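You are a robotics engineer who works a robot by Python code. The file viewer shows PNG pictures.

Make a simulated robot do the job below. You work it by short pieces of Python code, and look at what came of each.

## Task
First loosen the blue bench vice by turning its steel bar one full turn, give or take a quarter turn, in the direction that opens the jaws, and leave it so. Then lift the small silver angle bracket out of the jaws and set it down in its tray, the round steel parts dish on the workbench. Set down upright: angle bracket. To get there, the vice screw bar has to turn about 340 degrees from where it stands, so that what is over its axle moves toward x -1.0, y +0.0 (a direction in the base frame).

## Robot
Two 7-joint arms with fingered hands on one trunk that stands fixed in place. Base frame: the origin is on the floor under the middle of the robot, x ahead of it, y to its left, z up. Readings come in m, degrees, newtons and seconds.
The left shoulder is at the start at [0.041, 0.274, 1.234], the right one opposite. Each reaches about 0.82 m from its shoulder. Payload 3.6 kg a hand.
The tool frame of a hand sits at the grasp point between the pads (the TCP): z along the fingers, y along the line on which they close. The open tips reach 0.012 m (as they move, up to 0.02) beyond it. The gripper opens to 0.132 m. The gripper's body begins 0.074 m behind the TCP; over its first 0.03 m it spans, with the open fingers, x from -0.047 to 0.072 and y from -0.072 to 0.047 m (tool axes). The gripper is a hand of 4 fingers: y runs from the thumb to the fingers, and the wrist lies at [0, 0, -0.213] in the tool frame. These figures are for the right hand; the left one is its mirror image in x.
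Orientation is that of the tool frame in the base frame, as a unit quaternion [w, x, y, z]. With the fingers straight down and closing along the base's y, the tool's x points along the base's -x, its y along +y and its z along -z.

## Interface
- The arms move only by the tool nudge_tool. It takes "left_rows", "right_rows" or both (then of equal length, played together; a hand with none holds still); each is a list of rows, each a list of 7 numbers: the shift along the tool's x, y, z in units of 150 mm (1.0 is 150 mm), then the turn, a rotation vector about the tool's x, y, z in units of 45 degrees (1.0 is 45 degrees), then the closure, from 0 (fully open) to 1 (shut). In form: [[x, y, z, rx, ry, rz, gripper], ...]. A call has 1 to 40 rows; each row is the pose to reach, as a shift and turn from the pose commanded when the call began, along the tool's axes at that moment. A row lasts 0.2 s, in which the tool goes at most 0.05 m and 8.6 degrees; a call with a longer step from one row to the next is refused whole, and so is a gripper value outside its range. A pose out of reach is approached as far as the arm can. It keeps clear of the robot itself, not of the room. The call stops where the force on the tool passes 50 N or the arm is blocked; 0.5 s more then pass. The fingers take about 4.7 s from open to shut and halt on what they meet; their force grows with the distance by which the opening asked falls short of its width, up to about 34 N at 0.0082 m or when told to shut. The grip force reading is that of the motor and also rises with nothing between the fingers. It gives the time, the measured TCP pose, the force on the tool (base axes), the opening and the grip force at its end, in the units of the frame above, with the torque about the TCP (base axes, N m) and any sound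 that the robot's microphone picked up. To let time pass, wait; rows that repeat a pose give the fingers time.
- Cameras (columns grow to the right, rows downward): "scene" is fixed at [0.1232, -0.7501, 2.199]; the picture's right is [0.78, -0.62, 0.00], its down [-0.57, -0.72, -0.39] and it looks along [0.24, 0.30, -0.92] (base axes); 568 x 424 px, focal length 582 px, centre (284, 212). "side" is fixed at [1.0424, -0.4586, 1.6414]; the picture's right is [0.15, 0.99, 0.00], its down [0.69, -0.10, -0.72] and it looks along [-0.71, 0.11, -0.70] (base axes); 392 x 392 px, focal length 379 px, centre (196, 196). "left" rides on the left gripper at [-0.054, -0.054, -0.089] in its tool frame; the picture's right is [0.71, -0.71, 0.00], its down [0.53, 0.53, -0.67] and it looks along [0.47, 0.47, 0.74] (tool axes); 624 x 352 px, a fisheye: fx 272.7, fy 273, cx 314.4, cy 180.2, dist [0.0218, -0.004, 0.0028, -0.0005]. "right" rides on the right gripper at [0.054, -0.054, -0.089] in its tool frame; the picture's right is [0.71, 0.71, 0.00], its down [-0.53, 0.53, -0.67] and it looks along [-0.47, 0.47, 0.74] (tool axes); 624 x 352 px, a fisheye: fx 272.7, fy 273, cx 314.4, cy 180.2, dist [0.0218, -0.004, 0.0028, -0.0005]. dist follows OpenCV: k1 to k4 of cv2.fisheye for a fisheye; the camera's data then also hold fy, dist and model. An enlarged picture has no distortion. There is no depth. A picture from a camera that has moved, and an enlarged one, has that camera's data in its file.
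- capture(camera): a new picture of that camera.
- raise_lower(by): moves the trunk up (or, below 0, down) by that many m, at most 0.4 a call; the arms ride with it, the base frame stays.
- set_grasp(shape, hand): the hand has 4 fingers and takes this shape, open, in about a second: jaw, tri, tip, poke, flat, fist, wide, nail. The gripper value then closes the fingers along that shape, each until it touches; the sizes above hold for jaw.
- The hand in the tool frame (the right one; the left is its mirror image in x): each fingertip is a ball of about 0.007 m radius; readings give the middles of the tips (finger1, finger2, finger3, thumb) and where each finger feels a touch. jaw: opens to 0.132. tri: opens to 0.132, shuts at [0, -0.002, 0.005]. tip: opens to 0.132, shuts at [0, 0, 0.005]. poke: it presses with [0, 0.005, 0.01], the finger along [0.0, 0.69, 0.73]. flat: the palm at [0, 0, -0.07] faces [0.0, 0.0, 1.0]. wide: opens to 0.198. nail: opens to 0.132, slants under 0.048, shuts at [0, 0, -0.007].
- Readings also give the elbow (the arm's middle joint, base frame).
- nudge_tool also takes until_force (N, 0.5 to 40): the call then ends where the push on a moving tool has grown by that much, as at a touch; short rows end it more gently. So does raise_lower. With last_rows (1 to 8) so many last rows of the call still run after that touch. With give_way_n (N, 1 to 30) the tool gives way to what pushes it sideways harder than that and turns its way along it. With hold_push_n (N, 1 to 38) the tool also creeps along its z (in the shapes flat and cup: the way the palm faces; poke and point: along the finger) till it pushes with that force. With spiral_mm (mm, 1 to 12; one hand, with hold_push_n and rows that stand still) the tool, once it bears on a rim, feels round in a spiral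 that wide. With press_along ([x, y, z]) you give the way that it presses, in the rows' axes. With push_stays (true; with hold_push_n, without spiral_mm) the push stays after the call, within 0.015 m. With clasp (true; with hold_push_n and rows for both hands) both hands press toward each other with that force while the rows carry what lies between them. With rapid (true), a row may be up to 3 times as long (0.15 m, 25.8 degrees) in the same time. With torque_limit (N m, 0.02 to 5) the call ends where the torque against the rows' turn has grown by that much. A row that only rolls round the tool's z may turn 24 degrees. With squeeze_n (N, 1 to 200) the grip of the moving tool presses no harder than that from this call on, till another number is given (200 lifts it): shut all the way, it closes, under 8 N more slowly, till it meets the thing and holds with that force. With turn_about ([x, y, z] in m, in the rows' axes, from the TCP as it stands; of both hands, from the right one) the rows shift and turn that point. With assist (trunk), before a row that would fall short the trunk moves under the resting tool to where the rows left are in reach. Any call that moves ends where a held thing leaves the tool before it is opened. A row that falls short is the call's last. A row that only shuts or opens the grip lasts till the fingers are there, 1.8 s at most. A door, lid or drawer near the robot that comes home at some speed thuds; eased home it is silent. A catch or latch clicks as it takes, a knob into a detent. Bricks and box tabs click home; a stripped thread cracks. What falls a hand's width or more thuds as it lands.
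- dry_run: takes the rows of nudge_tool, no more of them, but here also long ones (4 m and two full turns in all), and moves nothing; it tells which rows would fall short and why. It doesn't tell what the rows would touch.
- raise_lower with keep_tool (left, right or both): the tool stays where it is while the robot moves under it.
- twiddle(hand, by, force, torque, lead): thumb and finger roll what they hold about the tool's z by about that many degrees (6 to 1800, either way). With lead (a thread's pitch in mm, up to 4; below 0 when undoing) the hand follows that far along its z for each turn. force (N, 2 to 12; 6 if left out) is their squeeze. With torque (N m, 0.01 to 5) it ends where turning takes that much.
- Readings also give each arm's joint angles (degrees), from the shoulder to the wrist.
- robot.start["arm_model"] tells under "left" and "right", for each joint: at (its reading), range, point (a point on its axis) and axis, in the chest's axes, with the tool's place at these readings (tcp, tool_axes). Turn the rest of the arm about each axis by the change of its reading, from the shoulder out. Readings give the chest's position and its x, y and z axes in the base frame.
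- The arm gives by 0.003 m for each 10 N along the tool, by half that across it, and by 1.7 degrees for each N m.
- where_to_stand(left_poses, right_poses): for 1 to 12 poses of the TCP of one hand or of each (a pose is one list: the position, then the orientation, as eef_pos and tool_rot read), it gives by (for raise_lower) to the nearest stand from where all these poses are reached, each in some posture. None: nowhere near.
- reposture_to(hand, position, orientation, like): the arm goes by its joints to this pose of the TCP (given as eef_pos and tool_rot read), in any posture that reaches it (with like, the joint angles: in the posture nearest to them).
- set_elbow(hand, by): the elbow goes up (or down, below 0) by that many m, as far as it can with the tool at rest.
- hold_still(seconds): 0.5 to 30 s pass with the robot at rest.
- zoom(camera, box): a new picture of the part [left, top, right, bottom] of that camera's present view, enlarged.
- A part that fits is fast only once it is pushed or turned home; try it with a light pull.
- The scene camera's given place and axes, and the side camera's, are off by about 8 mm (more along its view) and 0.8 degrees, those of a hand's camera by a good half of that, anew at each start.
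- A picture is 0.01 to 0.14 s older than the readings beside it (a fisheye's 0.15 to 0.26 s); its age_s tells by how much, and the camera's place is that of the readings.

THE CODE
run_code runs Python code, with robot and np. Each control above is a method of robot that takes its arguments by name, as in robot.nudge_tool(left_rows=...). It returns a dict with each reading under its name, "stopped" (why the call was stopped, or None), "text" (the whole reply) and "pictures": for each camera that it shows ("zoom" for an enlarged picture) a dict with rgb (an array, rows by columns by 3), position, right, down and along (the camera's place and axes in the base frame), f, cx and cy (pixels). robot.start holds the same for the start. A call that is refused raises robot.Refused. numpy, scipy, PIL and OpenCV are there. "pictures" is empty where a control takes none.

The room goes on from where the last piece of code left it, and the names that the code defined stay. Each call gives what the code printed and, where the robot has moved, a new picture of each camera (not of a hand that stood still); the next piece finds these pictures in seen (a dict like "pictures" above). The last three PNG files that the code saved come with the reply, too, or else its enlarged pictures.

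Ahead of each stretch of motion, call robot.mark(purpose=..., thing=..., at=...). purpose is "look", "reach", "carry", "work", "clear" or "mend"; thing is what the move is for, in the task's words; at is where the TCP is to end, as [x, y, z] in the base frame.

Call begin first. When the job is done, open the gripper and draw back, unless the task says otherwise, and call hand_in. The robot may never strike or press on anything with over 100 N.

Request:
begin()

```text
The code runs in /workdir/runs/start0.
clock: 0.0
left_eef_pos: [0.4157, -0.0453, 1.2385]
left_tool_rot: [0.0, 0.0, 1.0, 0.0]
left_wrist_force: [-0.8, 0.8, -1.1]
left_ft_torque: [0.01, -0.01, 0.04]
left_grip_width: 0.1318
left_finger_force: 0.0
left_shape: jaw
left_fingertips: [[-0.0732, 0.0001, 0.0044], [0.0006, 0.0739, 0.0046], [0.0728, -0.0004, 0.0057], [0.0, -0.0728, 0.0047]]
left_joint angles: [118.1, 19.7, -69.6, 64.5, -66.3, 103.1, -15.8]
left_elbow: [0.3144, 0.2132, 1.3773]
right_eef_pos: [0.3617, -0.4241, 1.2441]
right_tool_rot: [-0.001, 0.0, 1.0, 0.001]
right_wrist_force: [0.2, -0.4, -0.4]
right_ft_torque: [-0.02, 0.0, 0.05]
right_grip_width: 0.1319
right_finger_force: 0.0
right_shape: jaw
right_fingertips: [[0.0719, 0.0006, 0.0046], [-0.0003, 0.072, 0.0048], [-0.0719, -0.0007, 0.0048], [0.0007, -0.0724, 0.0044]]
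right_joint angles: [-7.0, 142.4, 13.8, 95.6, -38.1, 86.6, 102.3]
right_elbow: [0.0757, -0.4684, 1.4518]
trunk travel left (down, up): [-0.482, 0.193]
chest position: [0.0037, 0.0002, 1.2043]
chest axes: [[0.9999, 0.0, -0.014], [0.0, 1.0, 0.0001], [0.014, -0.0001, 0.9999]]
at 0 s; pictures: scene, right, left, side
```

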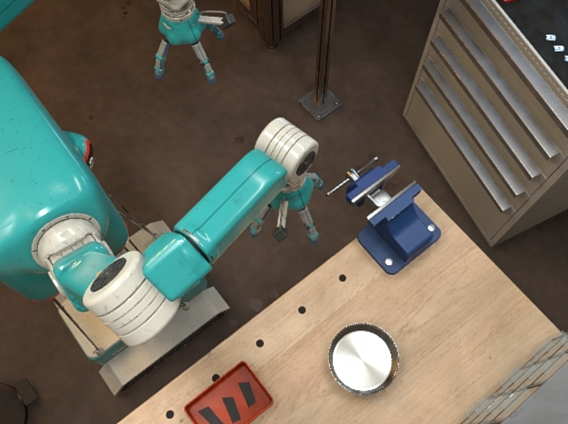

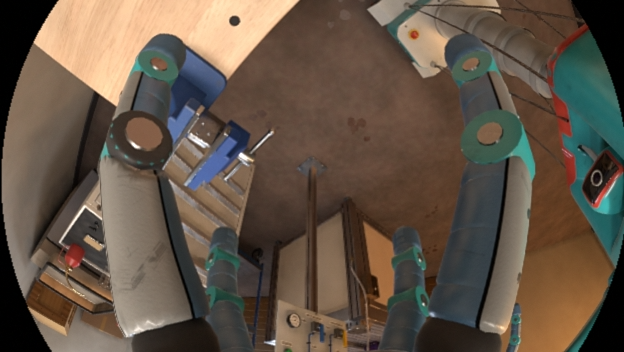

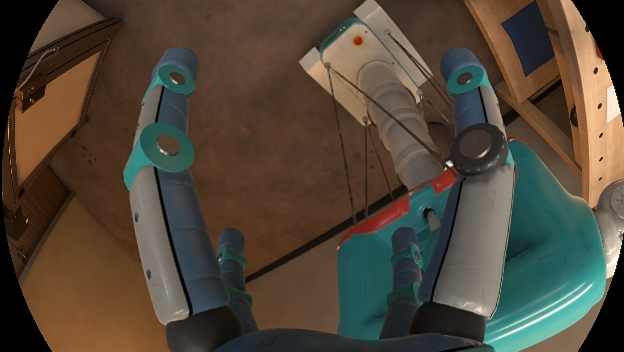

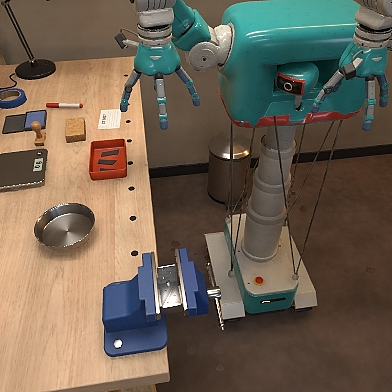

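```python
from PIL import Image
import json
def save(p,name):
    Image.fromarray(p['rgb']).save(name)
print(robot.start.keys())
for k,v in robot.start['pictures'].items():
    print(k,{a:b for a,b in v.items() if a!='rgb'})
print(robot.start['arm_model'])
z1=robot.zoom(camera='scene',box=[315,140,455,280])['pictures']['zoom'];save(z1,'a.png')
z2=robot.zoom(camera='side',box=[95,230,235,370])['pictures']['zoom'];save(z2,'b.png')
z3=robot.zoom(camera='right',box=[160,80,290,210])['pictures']['zoom'];save(z3,'c.png')
for v in (z1,z2,z3): print(v['rgb'].shape,{a:b for a,b in v.items() if a!='rgb'})
```

```text
dict_keys(['stopped', 'text', 'clock', 'left_eef_pos', 'left_tool_rot', 'left_wrist_force', 'left_ft_torque', 'left_grip_width', 'left_finger_force', 'left_shape', 'left_fingertips', 'left_joint angles', 'left_elbow', 'right_eef_pos', 'right_tool_rot', 'right_wrist_force', 'right_ft_torque', 'right_grip_width', 'right_finger_force', 'right_shape', 'right_fingertips', 'right_joint angles', 'right_elbow', 'trunk travel left (down, up)', 'chest position', 'chest axes', 'pictures', 'arm_model'])
scene {'position': array([ 0.1232, -0.7501,  2.199 ]), 'right': array([ 0.7849, -0.6197,  0.    ]), 'down': array([-0.5711, -0.7233, -0.3883]), 'along': array([ 0.2406,  0.3047, -0.9216]), 'f': 582.5, 'cx': 284.0, 'cy': 212.0, 'age_s': 0.111}
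right {'position': array([ 0.3083, -0.4786,  1.3347]), 'right': array([-0.7062,  0.708 ,  0.0011]), 'down': array([0.5274, 0.5249, 0.6681]), 'along': array([ 0.4724,  0.4724, -0.7442]), 'f': 272.7, 'cx': 314.4, 'cy': 180.2, 'fy': 273.0, 'dist': array([ 0.0218, -0.004 ,  0.0028, -0.0005]), 'model': 'fisheye', 'age_s': 0.222}
left {'position': array([ 0.4694, -0.0998,  1.3273]), 'right': array([-0.7063, -0.708 ,  0.0011]), 'down': array([-0.526 ,  0.5258,  0.6685]), 'along': array([-0.4738,  0.4715, -0.7437]), 'f': 272.7, 'cx': 314.4, 'cy': 180.2, 'fy': 273.0, 'dist': array([ 0.0218, -0.004 ,  0.0028, -0.0005]), 'model': 'fisheye', 'age_s': 0.226}
side {'position': array([ 1.0424, -0.4586,  1.6414]), 'right': array([0.1469, 0.9891, 0.    ]), 'down': array([ 0.6914, -0.1027, -0.7152]), 'along': array([-0.7074,  0.1051, -0.699 ]), 'f': 378.9, 'cx': 196.0, 'cy': 196.0, 'age_s': 0.105}
{'left': {'at': [118.11, 19.68, -69.63, 64.52, -66.31, 103.11, -15.83], 'range': [[-66.0, 170.0], [-23.0, 147.0], [-147.0, 147.0], [2.0, 144.0], [-164.0, 164.0], [-115.0, 115.0], [-172.0, 172.0]], 'point': [[0.0191, 0.2146, 0.0015], [0.0368, 0.2739, 0.0297], [0.1192, 0.2648, 0.0731], [0.3079, 0.2146, 0.1753], [0.3569, 0.1381, 0.2083], [0.4085, -0.0453, 0.2535], [0.4092, -0.0454, 0.1985]], 'axis': [[0.0002, -0.9554, -0.2955], [-0.4719, -0.2606, 0.8423], [-0.8808, 0.0976, -0.4633], [0.4558, -0.0901, -0.8855], [-0.2632, 0.9368, -0.2307], [0.9618, 0.2735, 0.0135], [-0.0141, 0.0002, 0.9999]], 'slides': [False, False, False, False, False, False, False], 'tcp': [0.4115, -0.0454, 0.0406], 'tool_axes': [[-0.9999, -0.0007, -0.0141], [-0.0007, 1.0, -0.0002], [0.0141, -0.0002, -0.9999]]}, 'right': {'at': [-6.98, 142.4, 13.82, 95.55, -38.1, 86.62, 102.33], 'range': [[-66.0, 170.0], [-23.0, 147.0], [-147.0, 147.0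], [2.0, 144.0], [-164.0, 164.0], [-115.0, 115.0], [-172.0, 172.0]], 'point': [[0.0191, -0.2145, 0.0015], [0.0166, -0.2825, 0.0016], [0.0231, -0.3397, 0.0754], [0.0671, -0.4687, 0.2485], [0.1619, -0.4665, 0.2674], [0.3531, -0.4249, 0.2588], [0.3539, -0.4248, 0.2038]], 'axis': [[-0.0002, -0.9553, 0.2956], [-0.9927, 0.0359, 0.1154], [0.0695, -0.6113, 0.7883], [-0.1411, 0.7763, 0.6144], [0.9762, 0.2124, -0.0442], [-0.2127, 0.9771, -0.0025], [0.0151, 0.0007, -0.9999]], 'slides': [False, False, False, False, False, False, False], 'tcp': [0.3563, -0.4247, 0.0459], 'tool_axes': [[-0.9999, 0.0009, -0.0151], [0.0009, 1.0, 0.0007], [0.0151, 0.0007, -0.9999]]}}
(424, 568, 3) {'position': array([ 0.1232, -0.7501,  2.199 ]), 'right': array([ 0.7849, -0.6197,  0.    ]), 'down': array([-0.5711, -0.7233, -0.3883]), 'along': array([ 0.2406,  0.3047, -0.9216]), 'f': 1764.0, 'cx': -21.9, 'cy': 218.1, 'age_s': 0.111}
(392, 392, 3) {'position': array([ 1.0424, -0.4586,  1.6414]), 'right': array([0.1469, 0.9891, 0.    ]), 'down': array([ 0.6914, -0.1027, -0.7152]), 'along': array([-0.7074,  0.1051, -0.699 ]), 'f': 1060.8, 'cx': 282.8, 'cy': -95.2, 'age_s': 0.105}
(624, 624, 3) {'position': array([ 0.3083, -0.4786,  1.3347]), 'right': array([-0.7062,  0.708 ,  0.0011]), 'down': array([0.5274, 0.5249, 0.6681]), 'along': array([ 0.4724,  0.4724, -0.7442]), 'f': 1089.1, 'cx': 721.8, 'cy': 479.4, 'age_s': 0.222}
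at 0 s; pictures: a.png, b.png, c.png
```

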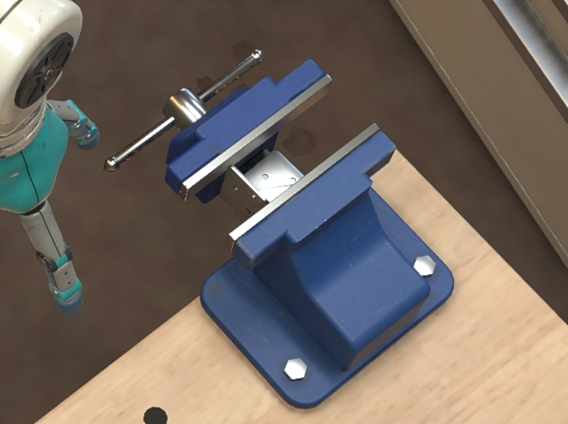

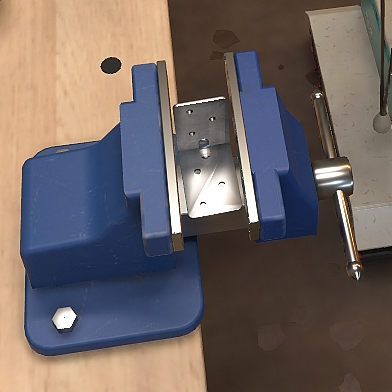

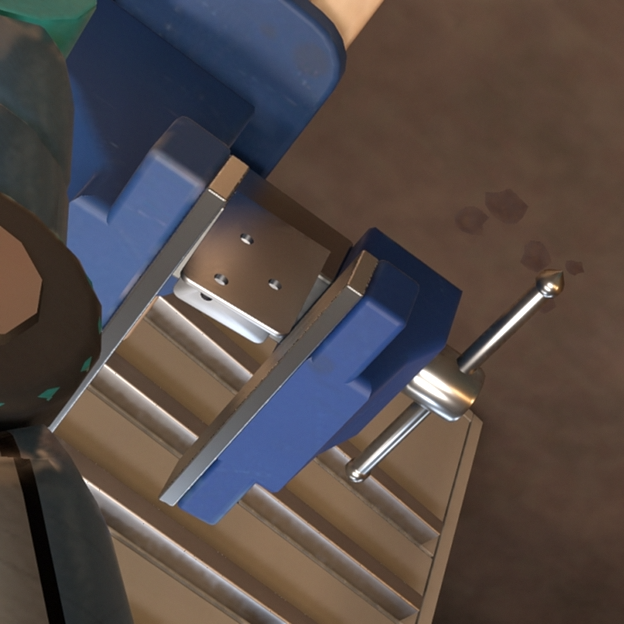

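```python
z1=robot.zoom(camera='scene',box=[320,145,425,225])['pictures']['zoom'];
z2=robot.zoom(camera='side',box=[145,245,235,335])['pictures']['zoom'];
def big(p,name,s=2):
    im=Image.fromarray(p['rgb']);im.resize((im.width*s,im.height*s),Image.LANCZOS).save(name)
big(z1,'a.png');big(z2,'b.png');big(z3,'c.png')
for v in (z1,z2,z3): print(v['rgb'].shape,{a:b for a,b in v.items() if a!='rgb'})
```

```text
(424, 568, 3) {'position': array([ 0.1232, -0.7501,  2.199 ]), 'right': array([ 0.7849, -0.6197,  0.    ]), 'down': array([-0.5711, -0.7233, -0.3883]), 'along': array([ 0.2406,  0.3047, -0.9216]), 'f': 3087.1, 'cx': -185.1, 'cy': 355.1, 'age_s': 0.111}
(392, 392, 3) {'position': array([ 1.0424, -0.4586,  1.6414]), 'right': array([0.1469, 0.9891, 0.    ]), 'down': array([ 0.6914, -0.1027, -0.7152]), 'along': array([-0.7074,  0.1051, -0.699 ]), 'f': 1650.2, 'cx': 222.1, 'cy': -213.4, 'age_s': 0.105}
(624, 624, 3) {'position': array([ 0.3083, -0.4786,  1.3347]), 'right': array([-0.7062,  0.708 ,  0.0011]), 'down': array([0.5274, 0.5249, 0.6681]), 'along': array([ 0.4724,  0.4724, -0.7442]), 'f': 1089.1, 'cx': 721.8, 'cy': 479.4, 'age_s': 0.222}
at 0 s; pictures: a.png, b.png, c.png
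```

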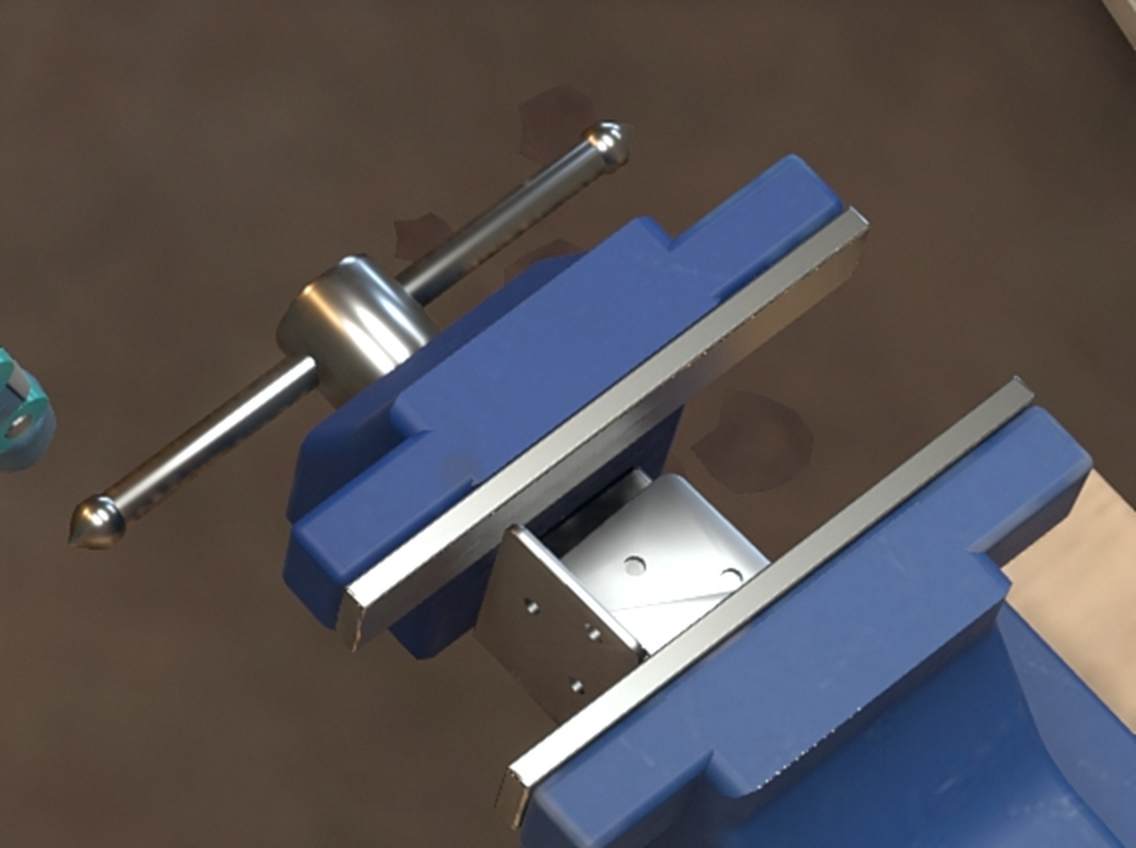

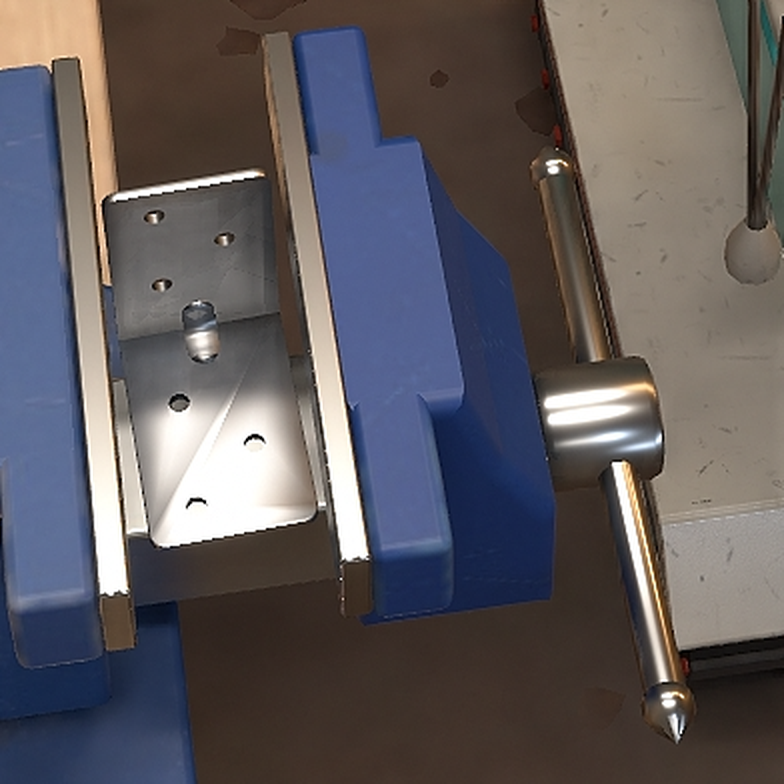

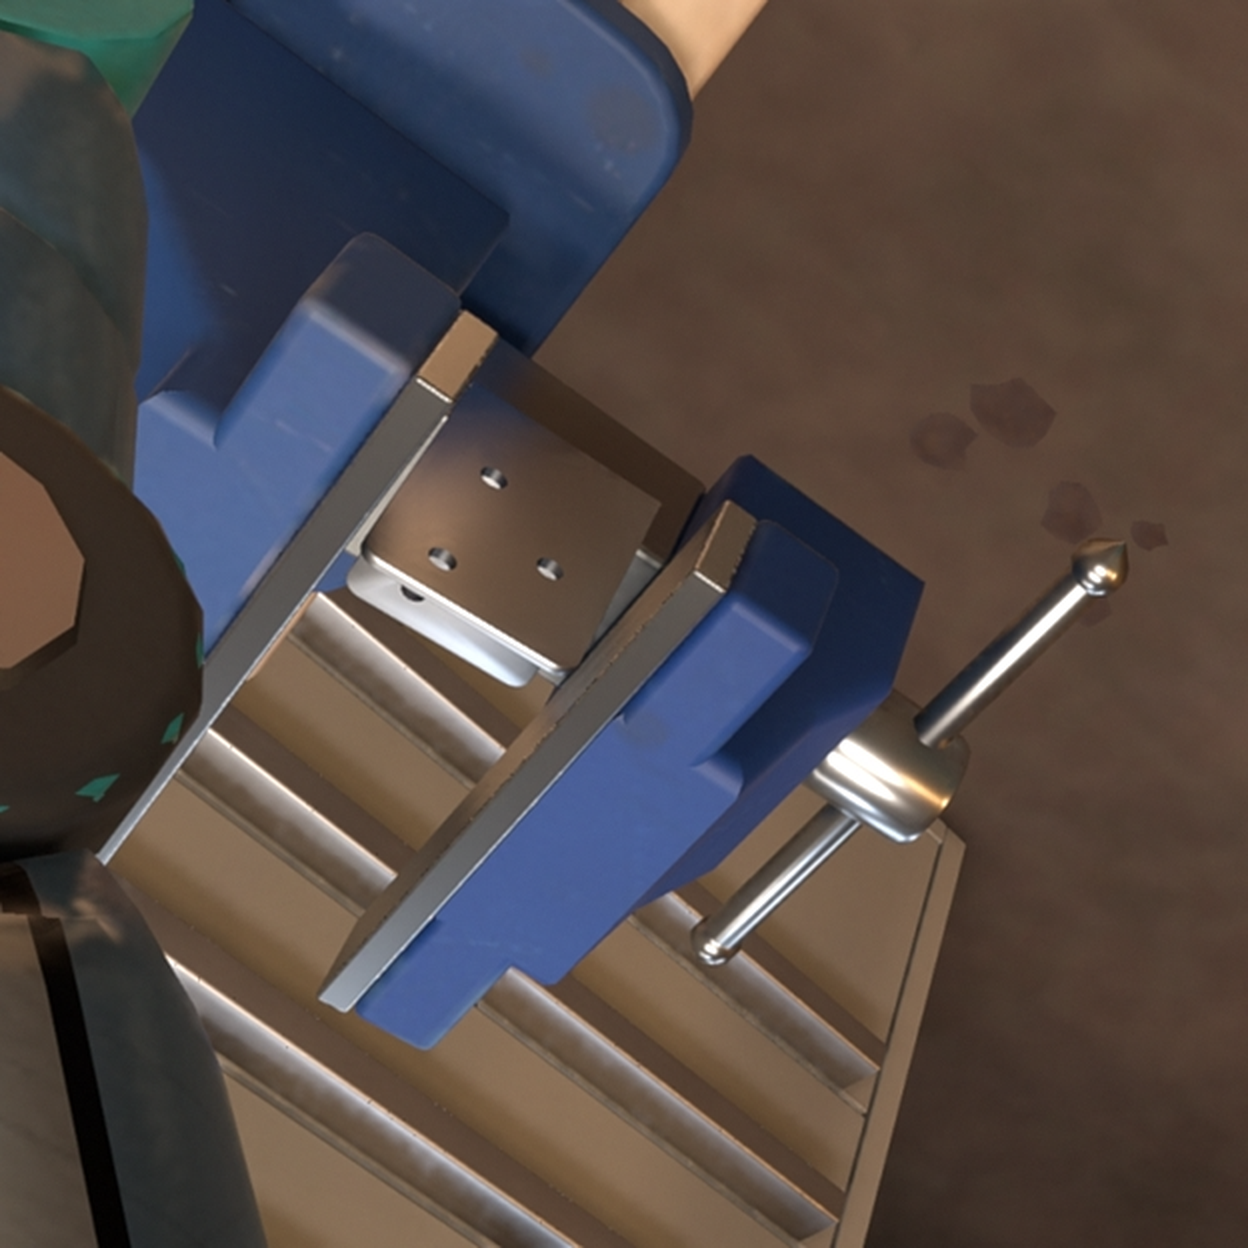

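```python
np.set_printoptions(precision=4,suppress=True)
def ray(p,u,v,s=1):
    u=u/s;v=v/s
    d=p['along']+p['right']*(u-p['cx'])/p['f']+p['down']*(v-p['cy'])/p['f']
    return np.array(p['position']),d/np.linalg.norm(d)
def tri(rays):
    A=np.zeros((3,3));b=np.zeros(3)
    for o,d in rays:
        M=np.eye(3)-np.outer(d,d);A+=M;b+=M@o
    x=np.linalg.solve(A,b)
    return x,[float(np.round(np.linalg.norm(np.cross(x-o,d)),4)) for o,d in rays]
def proj(p,X,s=1):
    d=np.array(X)-p['position'];z=d@p['along']
    return np.array([p['cx']+p['f']*(d@p['right'])/z,p['cy']+p['f']*(d@p['down'])/z])*s
Z0=[z1,z2,z3]
pts={'ball_near':[(98,522),(551,168),(1100,568)],
'ball_far':[(607,146),(669,710),(714,942)],
'mj_near_in':[(364,607),(263,36),(695,573)],
'mj_far_in':[(869,224),(343,562),(320,998)],
'fj_near_in':[(510,768),(78,59),(452,401)],
'fj_far_in':[(1017,377),(129,595),None],
'hole_top':[(592,632),(153,217),(442,559)],
'hole_mid':[(531,606),(224,239),(550,569)],
'hole_low':[(577,686),(162,285),(493,477)],
'holeB1':[(635,565),(254,441),None],
'holeB2':[(731,577),(196,503),(411,591)],
}
P={}
for k,v in pts.items():
    P[k],e=tri([ray(z,*uv,2) for z,uv in zip(Z0,v) if uv]);print(k,P[k],e)
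    for a,b in((0,1),(0,2),(1,2)):
        if v[a] and v[b]: print('    ',a,b,*tri([ray(Z0[a],*v[a],2),ray(Z0[b],*v[b],2)]))
d1=robot.zoom(camera='scene',box=[305,314,425,404])['pictures']['zoom'];
d2=robot.zoom(camera='side',box=[20,180,110,270])['pictures']['zoom'];
big(d1,'a.png');big(d2,'b.png')
```

```text
ball_near [ 0.5505 -0.3572  0.9319] [0.0148, 0.0029, 0.0132]
     0 1 [ 0.5595 -0.3624  0.9484] [0.0031, 0.0031]
     0 2 [ 0.6139 -0.3149  0.794 ] [0.003, 0.003]
     1 2 [ 0.5408 -0.3539  0.9238] [0.0019, 0.0019]
ball_far [ 0.7034 -0.3566  0.9317] [0.0156, 0.0052, 0.0126]
     0 1 [ 0.7092 -0.3627  0.9533] [0.0039, 0.0039]
     0 2 [ 0.7536 -0.3352  0.8603] [0.0028, 0.0028]
     1 2 [ 0.6939 -0.3534  0.9245] [0.0012, 0.0012]
mj_near_in [ 0.557  -0.4302  1.0077] [0.0133, 0.004, 0.0114]
     0 1 [ 0.5645 -0.4339  1.0223] [0.0036, 0.0036]
     0 2 [ 0.5981 -0.4145  0.9331] [0.0007, 0.0007]
     1 2 [ 0.5477 -0.4279  1.0024] [0.0017, 0.0017]
mj_far_in [ 0.6999 -0.4295  1.0095] [0.0142, 0.0061, 0.0113]
     0 1 [ 0.7049 -0.4336  1.0282] [0.0047, 0.0047]
     0 2 [ 0.7388 -0.4199  0.9616] [0.0007, 0.0007]
     1 2 [ 0.6901 -0.4269  1.0041] [0.001, 0.001]
fj_near_in [ 0.5572 -0.4759  1.0067] [0.0135, 0.0048, 0.0109]
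     0 1 [ 0.5643 -0.4785  1.0212] [0.0048, 0.0048]
     0 2 [ 0.5917 -0.4691  0.9445] [0.0036, 0.0036]
     1 2 [ 0.5478 -0.4736  1.0018] [0.0007, 0.0007]
fj_far_in [ 0.7051 -0.4782  1.0265] [0.0057, 0.0057]
     0 1 [ 0.7051 -0.4782  1.0265] [0.0057, 0.0057]
hole_top [ 0.5962 -0.4614  0.9945] [0.0131, 0.0046, 0.0107]
     0 1 [ 0.6027 -0.4642  1.0099] [0.0041, 0.0041]
     0 2 [ 0.6318 -0.4532  0.9362] [0.0026, 0.0026]
     1 2 [ 0.5871 -0.4594  0.9894] [0.0009, 0.0009]
hole_mid [ 0.5952 -0.4452  0.9808] [0.0135, 0.0045, 0.0111]
     0 1 [ 0.602  -0.4485  0.9967] [0.0041, 0.0041]
     0 2 [ 0.6346 -0.434   0.914 ] [0.002, 0.002]
     1 2 [ 0.586  -0.443   0.9753] [0.001, 0.001]
hole_low [ 0.596  -0.4616  0.9661] [0.0138, 0.0048, 0.0112]
     0 1 [ 0.6028 -0.4644  0.9822] [0.0047, 0.0047]
     0 2 [ 0.6347 -0.4528  0.8989] [0.0032, 0.0032]
     1 2 [ 0.5868 -0.4593  0.9604] [0.0006, 0.0006]
holeB1 [ 0.6379 -0.4472  0.9672] [0.0048, 0.0048]
     0 1 [ 0.6379 -0.4472  0.9672] [0.0048, 0.0048]
holeB2 [ 0.6458 -0.4593  0.9492] [0.0147, 0.0055, 0.0116]
     0 1 [ 0.6521 -0.4622  0.9677] [0.0051, 0.0051]
     0 2 [ 0.6873 -0.4508  0.8844] [0.0029, 0.0029]
     1 2 [ 0.6363 -0.4569  0.9431] [0.0003, 0.0003]
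at 0 s; pictures: a.png, b.png
```

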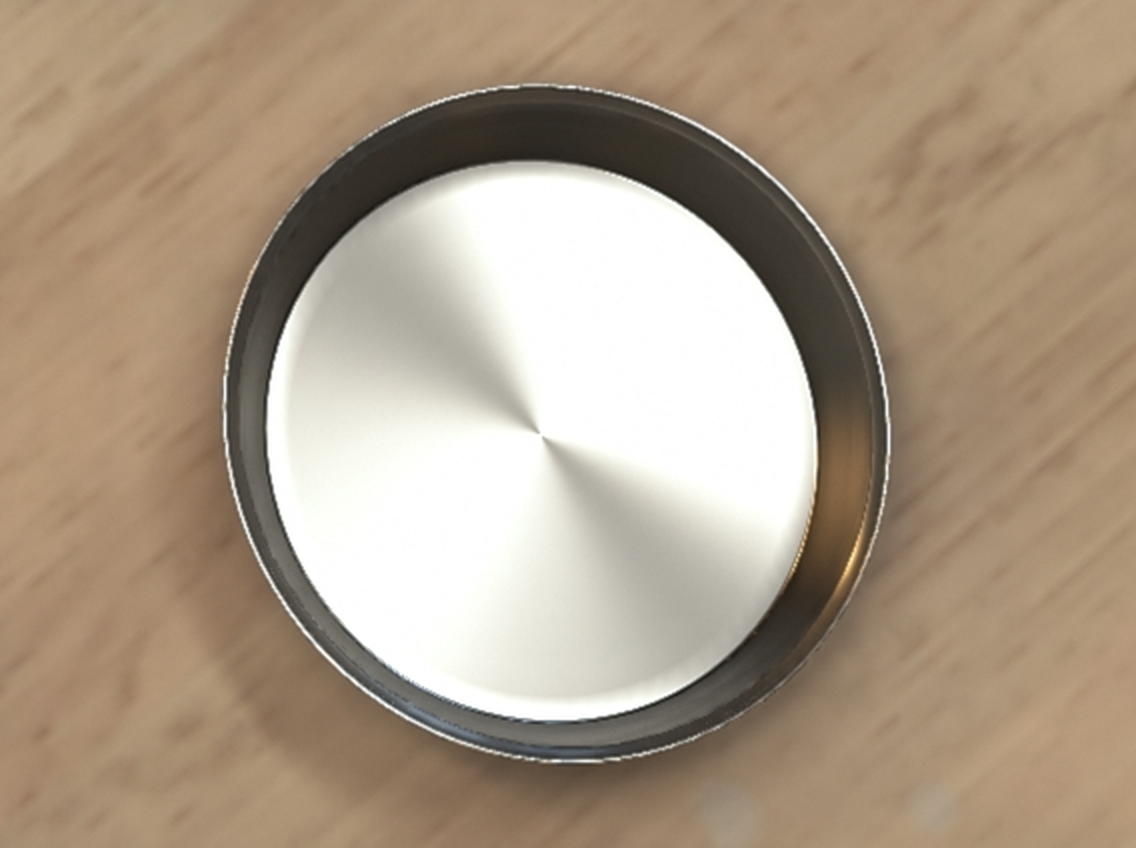

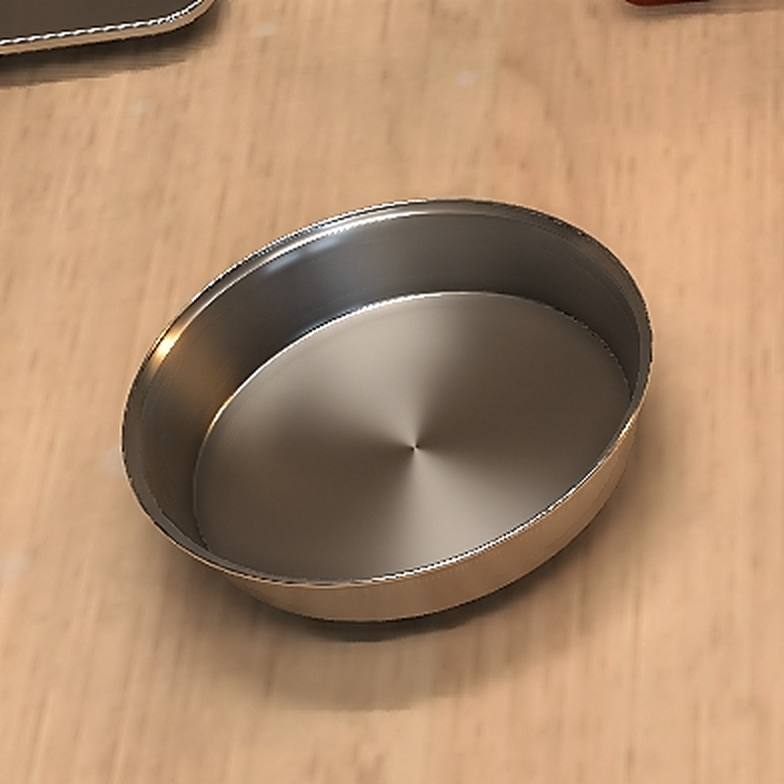

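```python
from scipy.spatial.transform import Rotation as Rot
from PIL import ImageDraw
def Rq(q): return Rot.from_quat([q[1],q[2],q[3],q[0]]).as_matrix()
def qR(R):
    q=Rot.from_matrix(R).as_quat();return [float(q[3]),float(q[0]),float(q[1]),float(q[2])]
S=robot.start
def tips(r,h): return np.array(r[h+'_eef_pos'])+np.array(r[h+'_fingertips'])@Rq(r[h+'_tool_rot']).T
def bigm(p,name,Xs,s=2):
    im=Image.fromarray(p['rgb']);im=im.resize((im.width*s,im.height*s),Image.LANCZOS);d=ImageDraw.Draw(im)
    for i,X in enumerate(Xs):
        u,v=proj(p,X,s);d.ellipse([u-3,v-3,u+3,v+3],outline='red');d.text((u+5,v),str(i),fill='yellow');print(name,i,round(u),round(v))
    im.save(name)
t1=robot.zoom(camera='scene',box=[230,165,345,251])['pictures']['zoom']
t2=robot.zoom(camera='side',box=[110,45,210,145])['pictures']['zoom']
t3=robot.zoom(camera='scene',box=[135,10,240,90])['pictures']['zoom']
bigm(t1,'a.png',tips(S,'right'));bigm(t2,'b.png',tips(S,'right'));bigm(t3,'c.png',tips(S,'left'))
```

```text
a.png 0 131 694
a.png 1 213 184
a.png 2 761 247
a.png 3 700 764
b.png 0 398 323
b.png 1 695 439
b.png 2 442 616
b.png 3 136 480
c.png 0 815 359
c.png 1 284 309
c.png 2 183 756
c.png 3 723 805
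at 0 s; pictures: a.png, b.png, c.png
```

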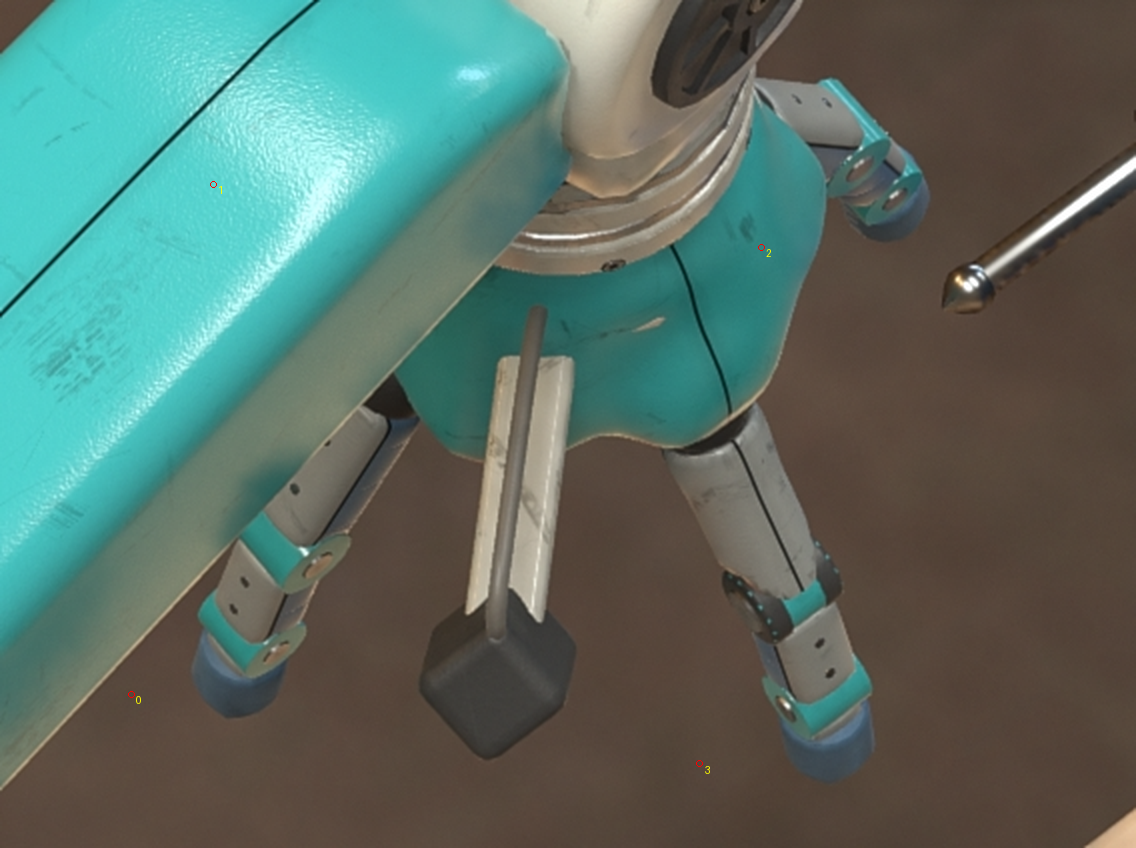

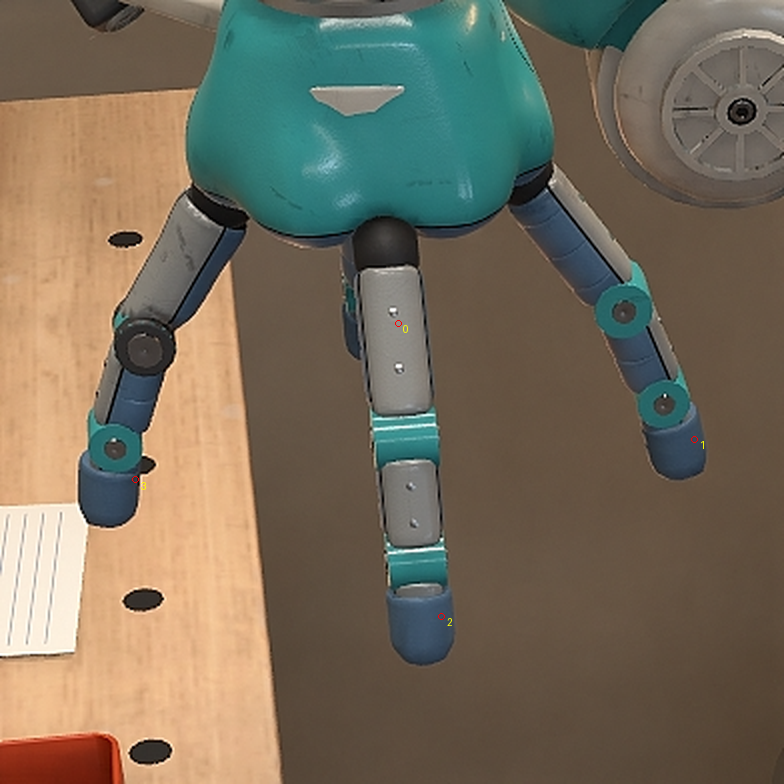

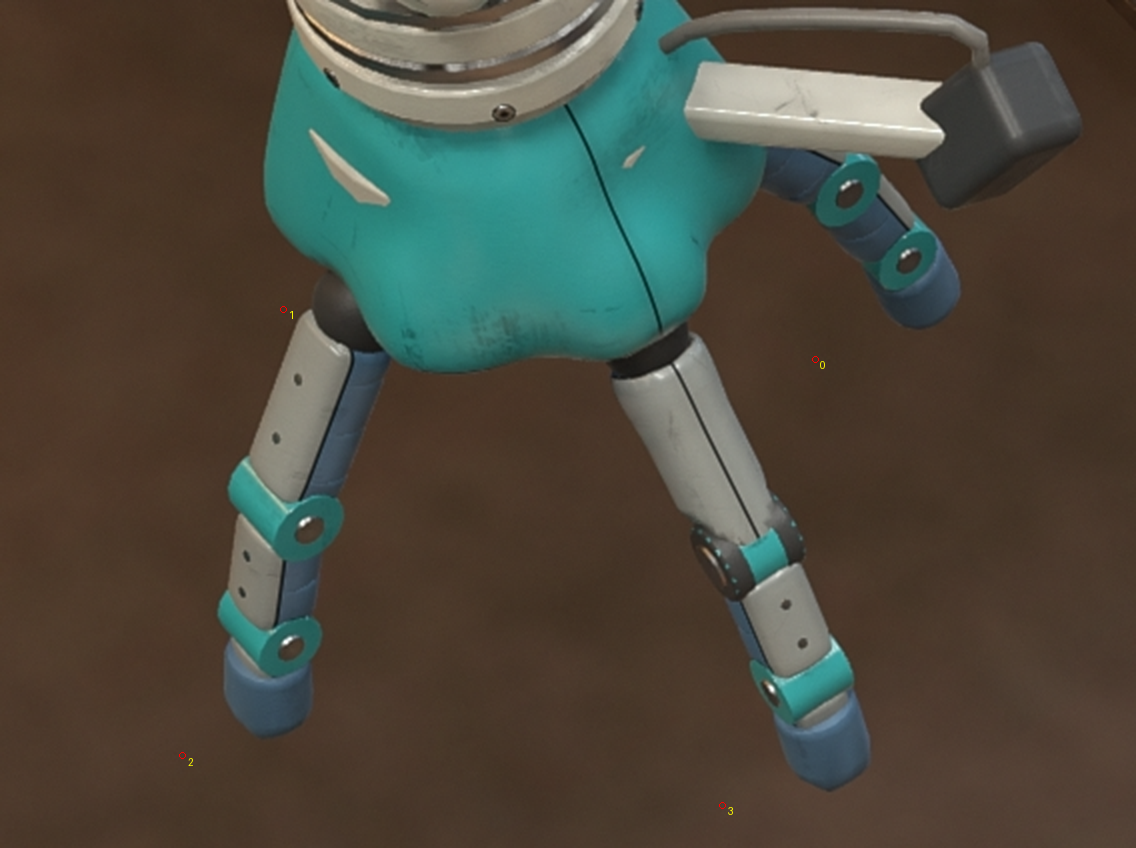

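```python
t4=robot.zoom(camera='side',box=[292,40,392,140])['pictures']['zoom']
t5=robot.zoom(camera='right',box=[130,0,270,140])['pictures']['zoom']
t6=robot.zoom(camera='right',box=[380,0,520,140])['pictures']['zoom']
bigm(t4,'a.png',tips(S,'left'));bigm(t5,'b.png',tips(S,'right'),1);bigm(t6,'c.png',tips(S,'right'),1)
```

```text
a.png 0 599 671
a.png 1 732 490
a.png 2 349 380
a.png 3 199 536
b.png 0 1220 342
b.png 1 1015 896
b.png 2 499 893
b.png 3 303 331
c.png 0 243 359
c.png 1 59 856
c.png 2 -404 853
c.png 3 -580 349
at 0 s; pictures: a.png, b.png, c.png
```

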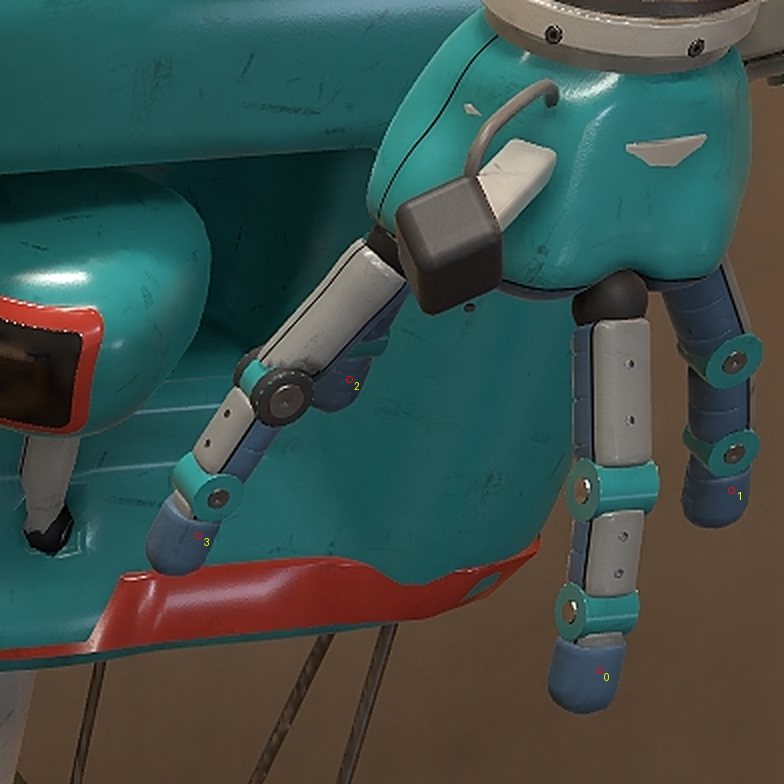

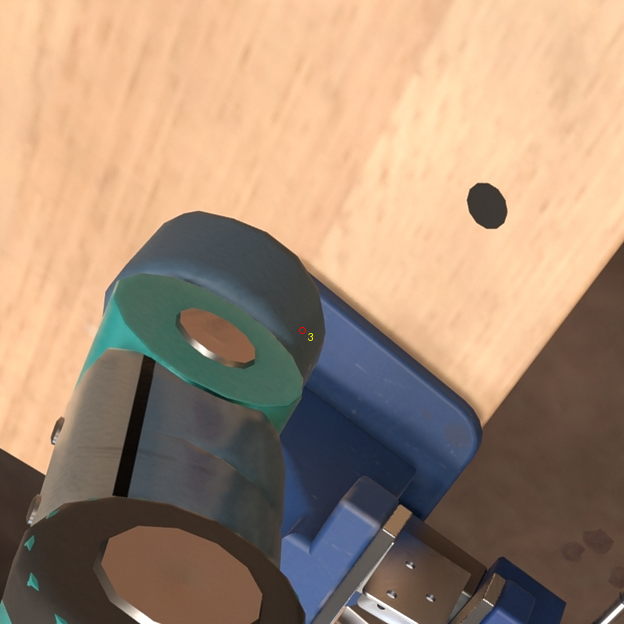

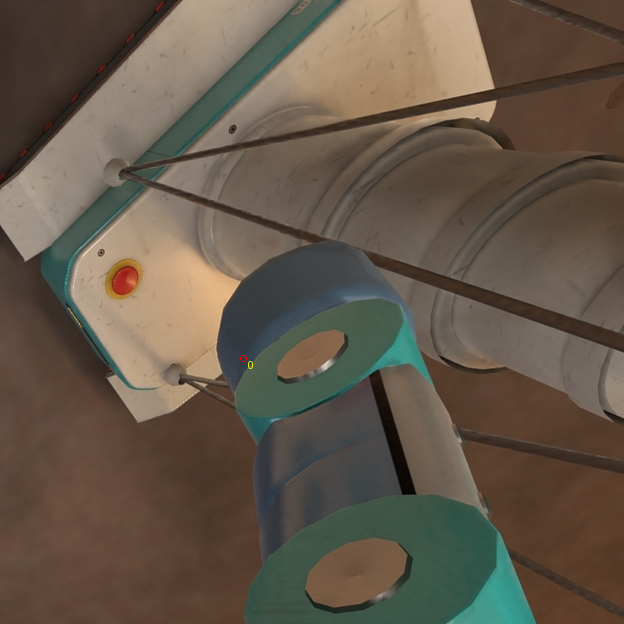

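```python
t7=robot.zoom(camera='side',box=[105,160,285,340])['pictures']['zoom']
t8=robot.zoom(camera='scene',box=[200,230,450,417])['pictures']['zoom']
t9=robot.zoom(camera='right',box=[190,102,440,352])['pictures']['zoom']
big(t7,'a.png',3);big(t8,'b.png');bigm(t9,'c.png',tips(S,'right'),2)
```

```text
c.png 0 1266 -183
c.png 1 982 586
c.png 2 265 582
c.png 3 -7 -198
at 0 s; pictures: a.png, b.png, c.png
```

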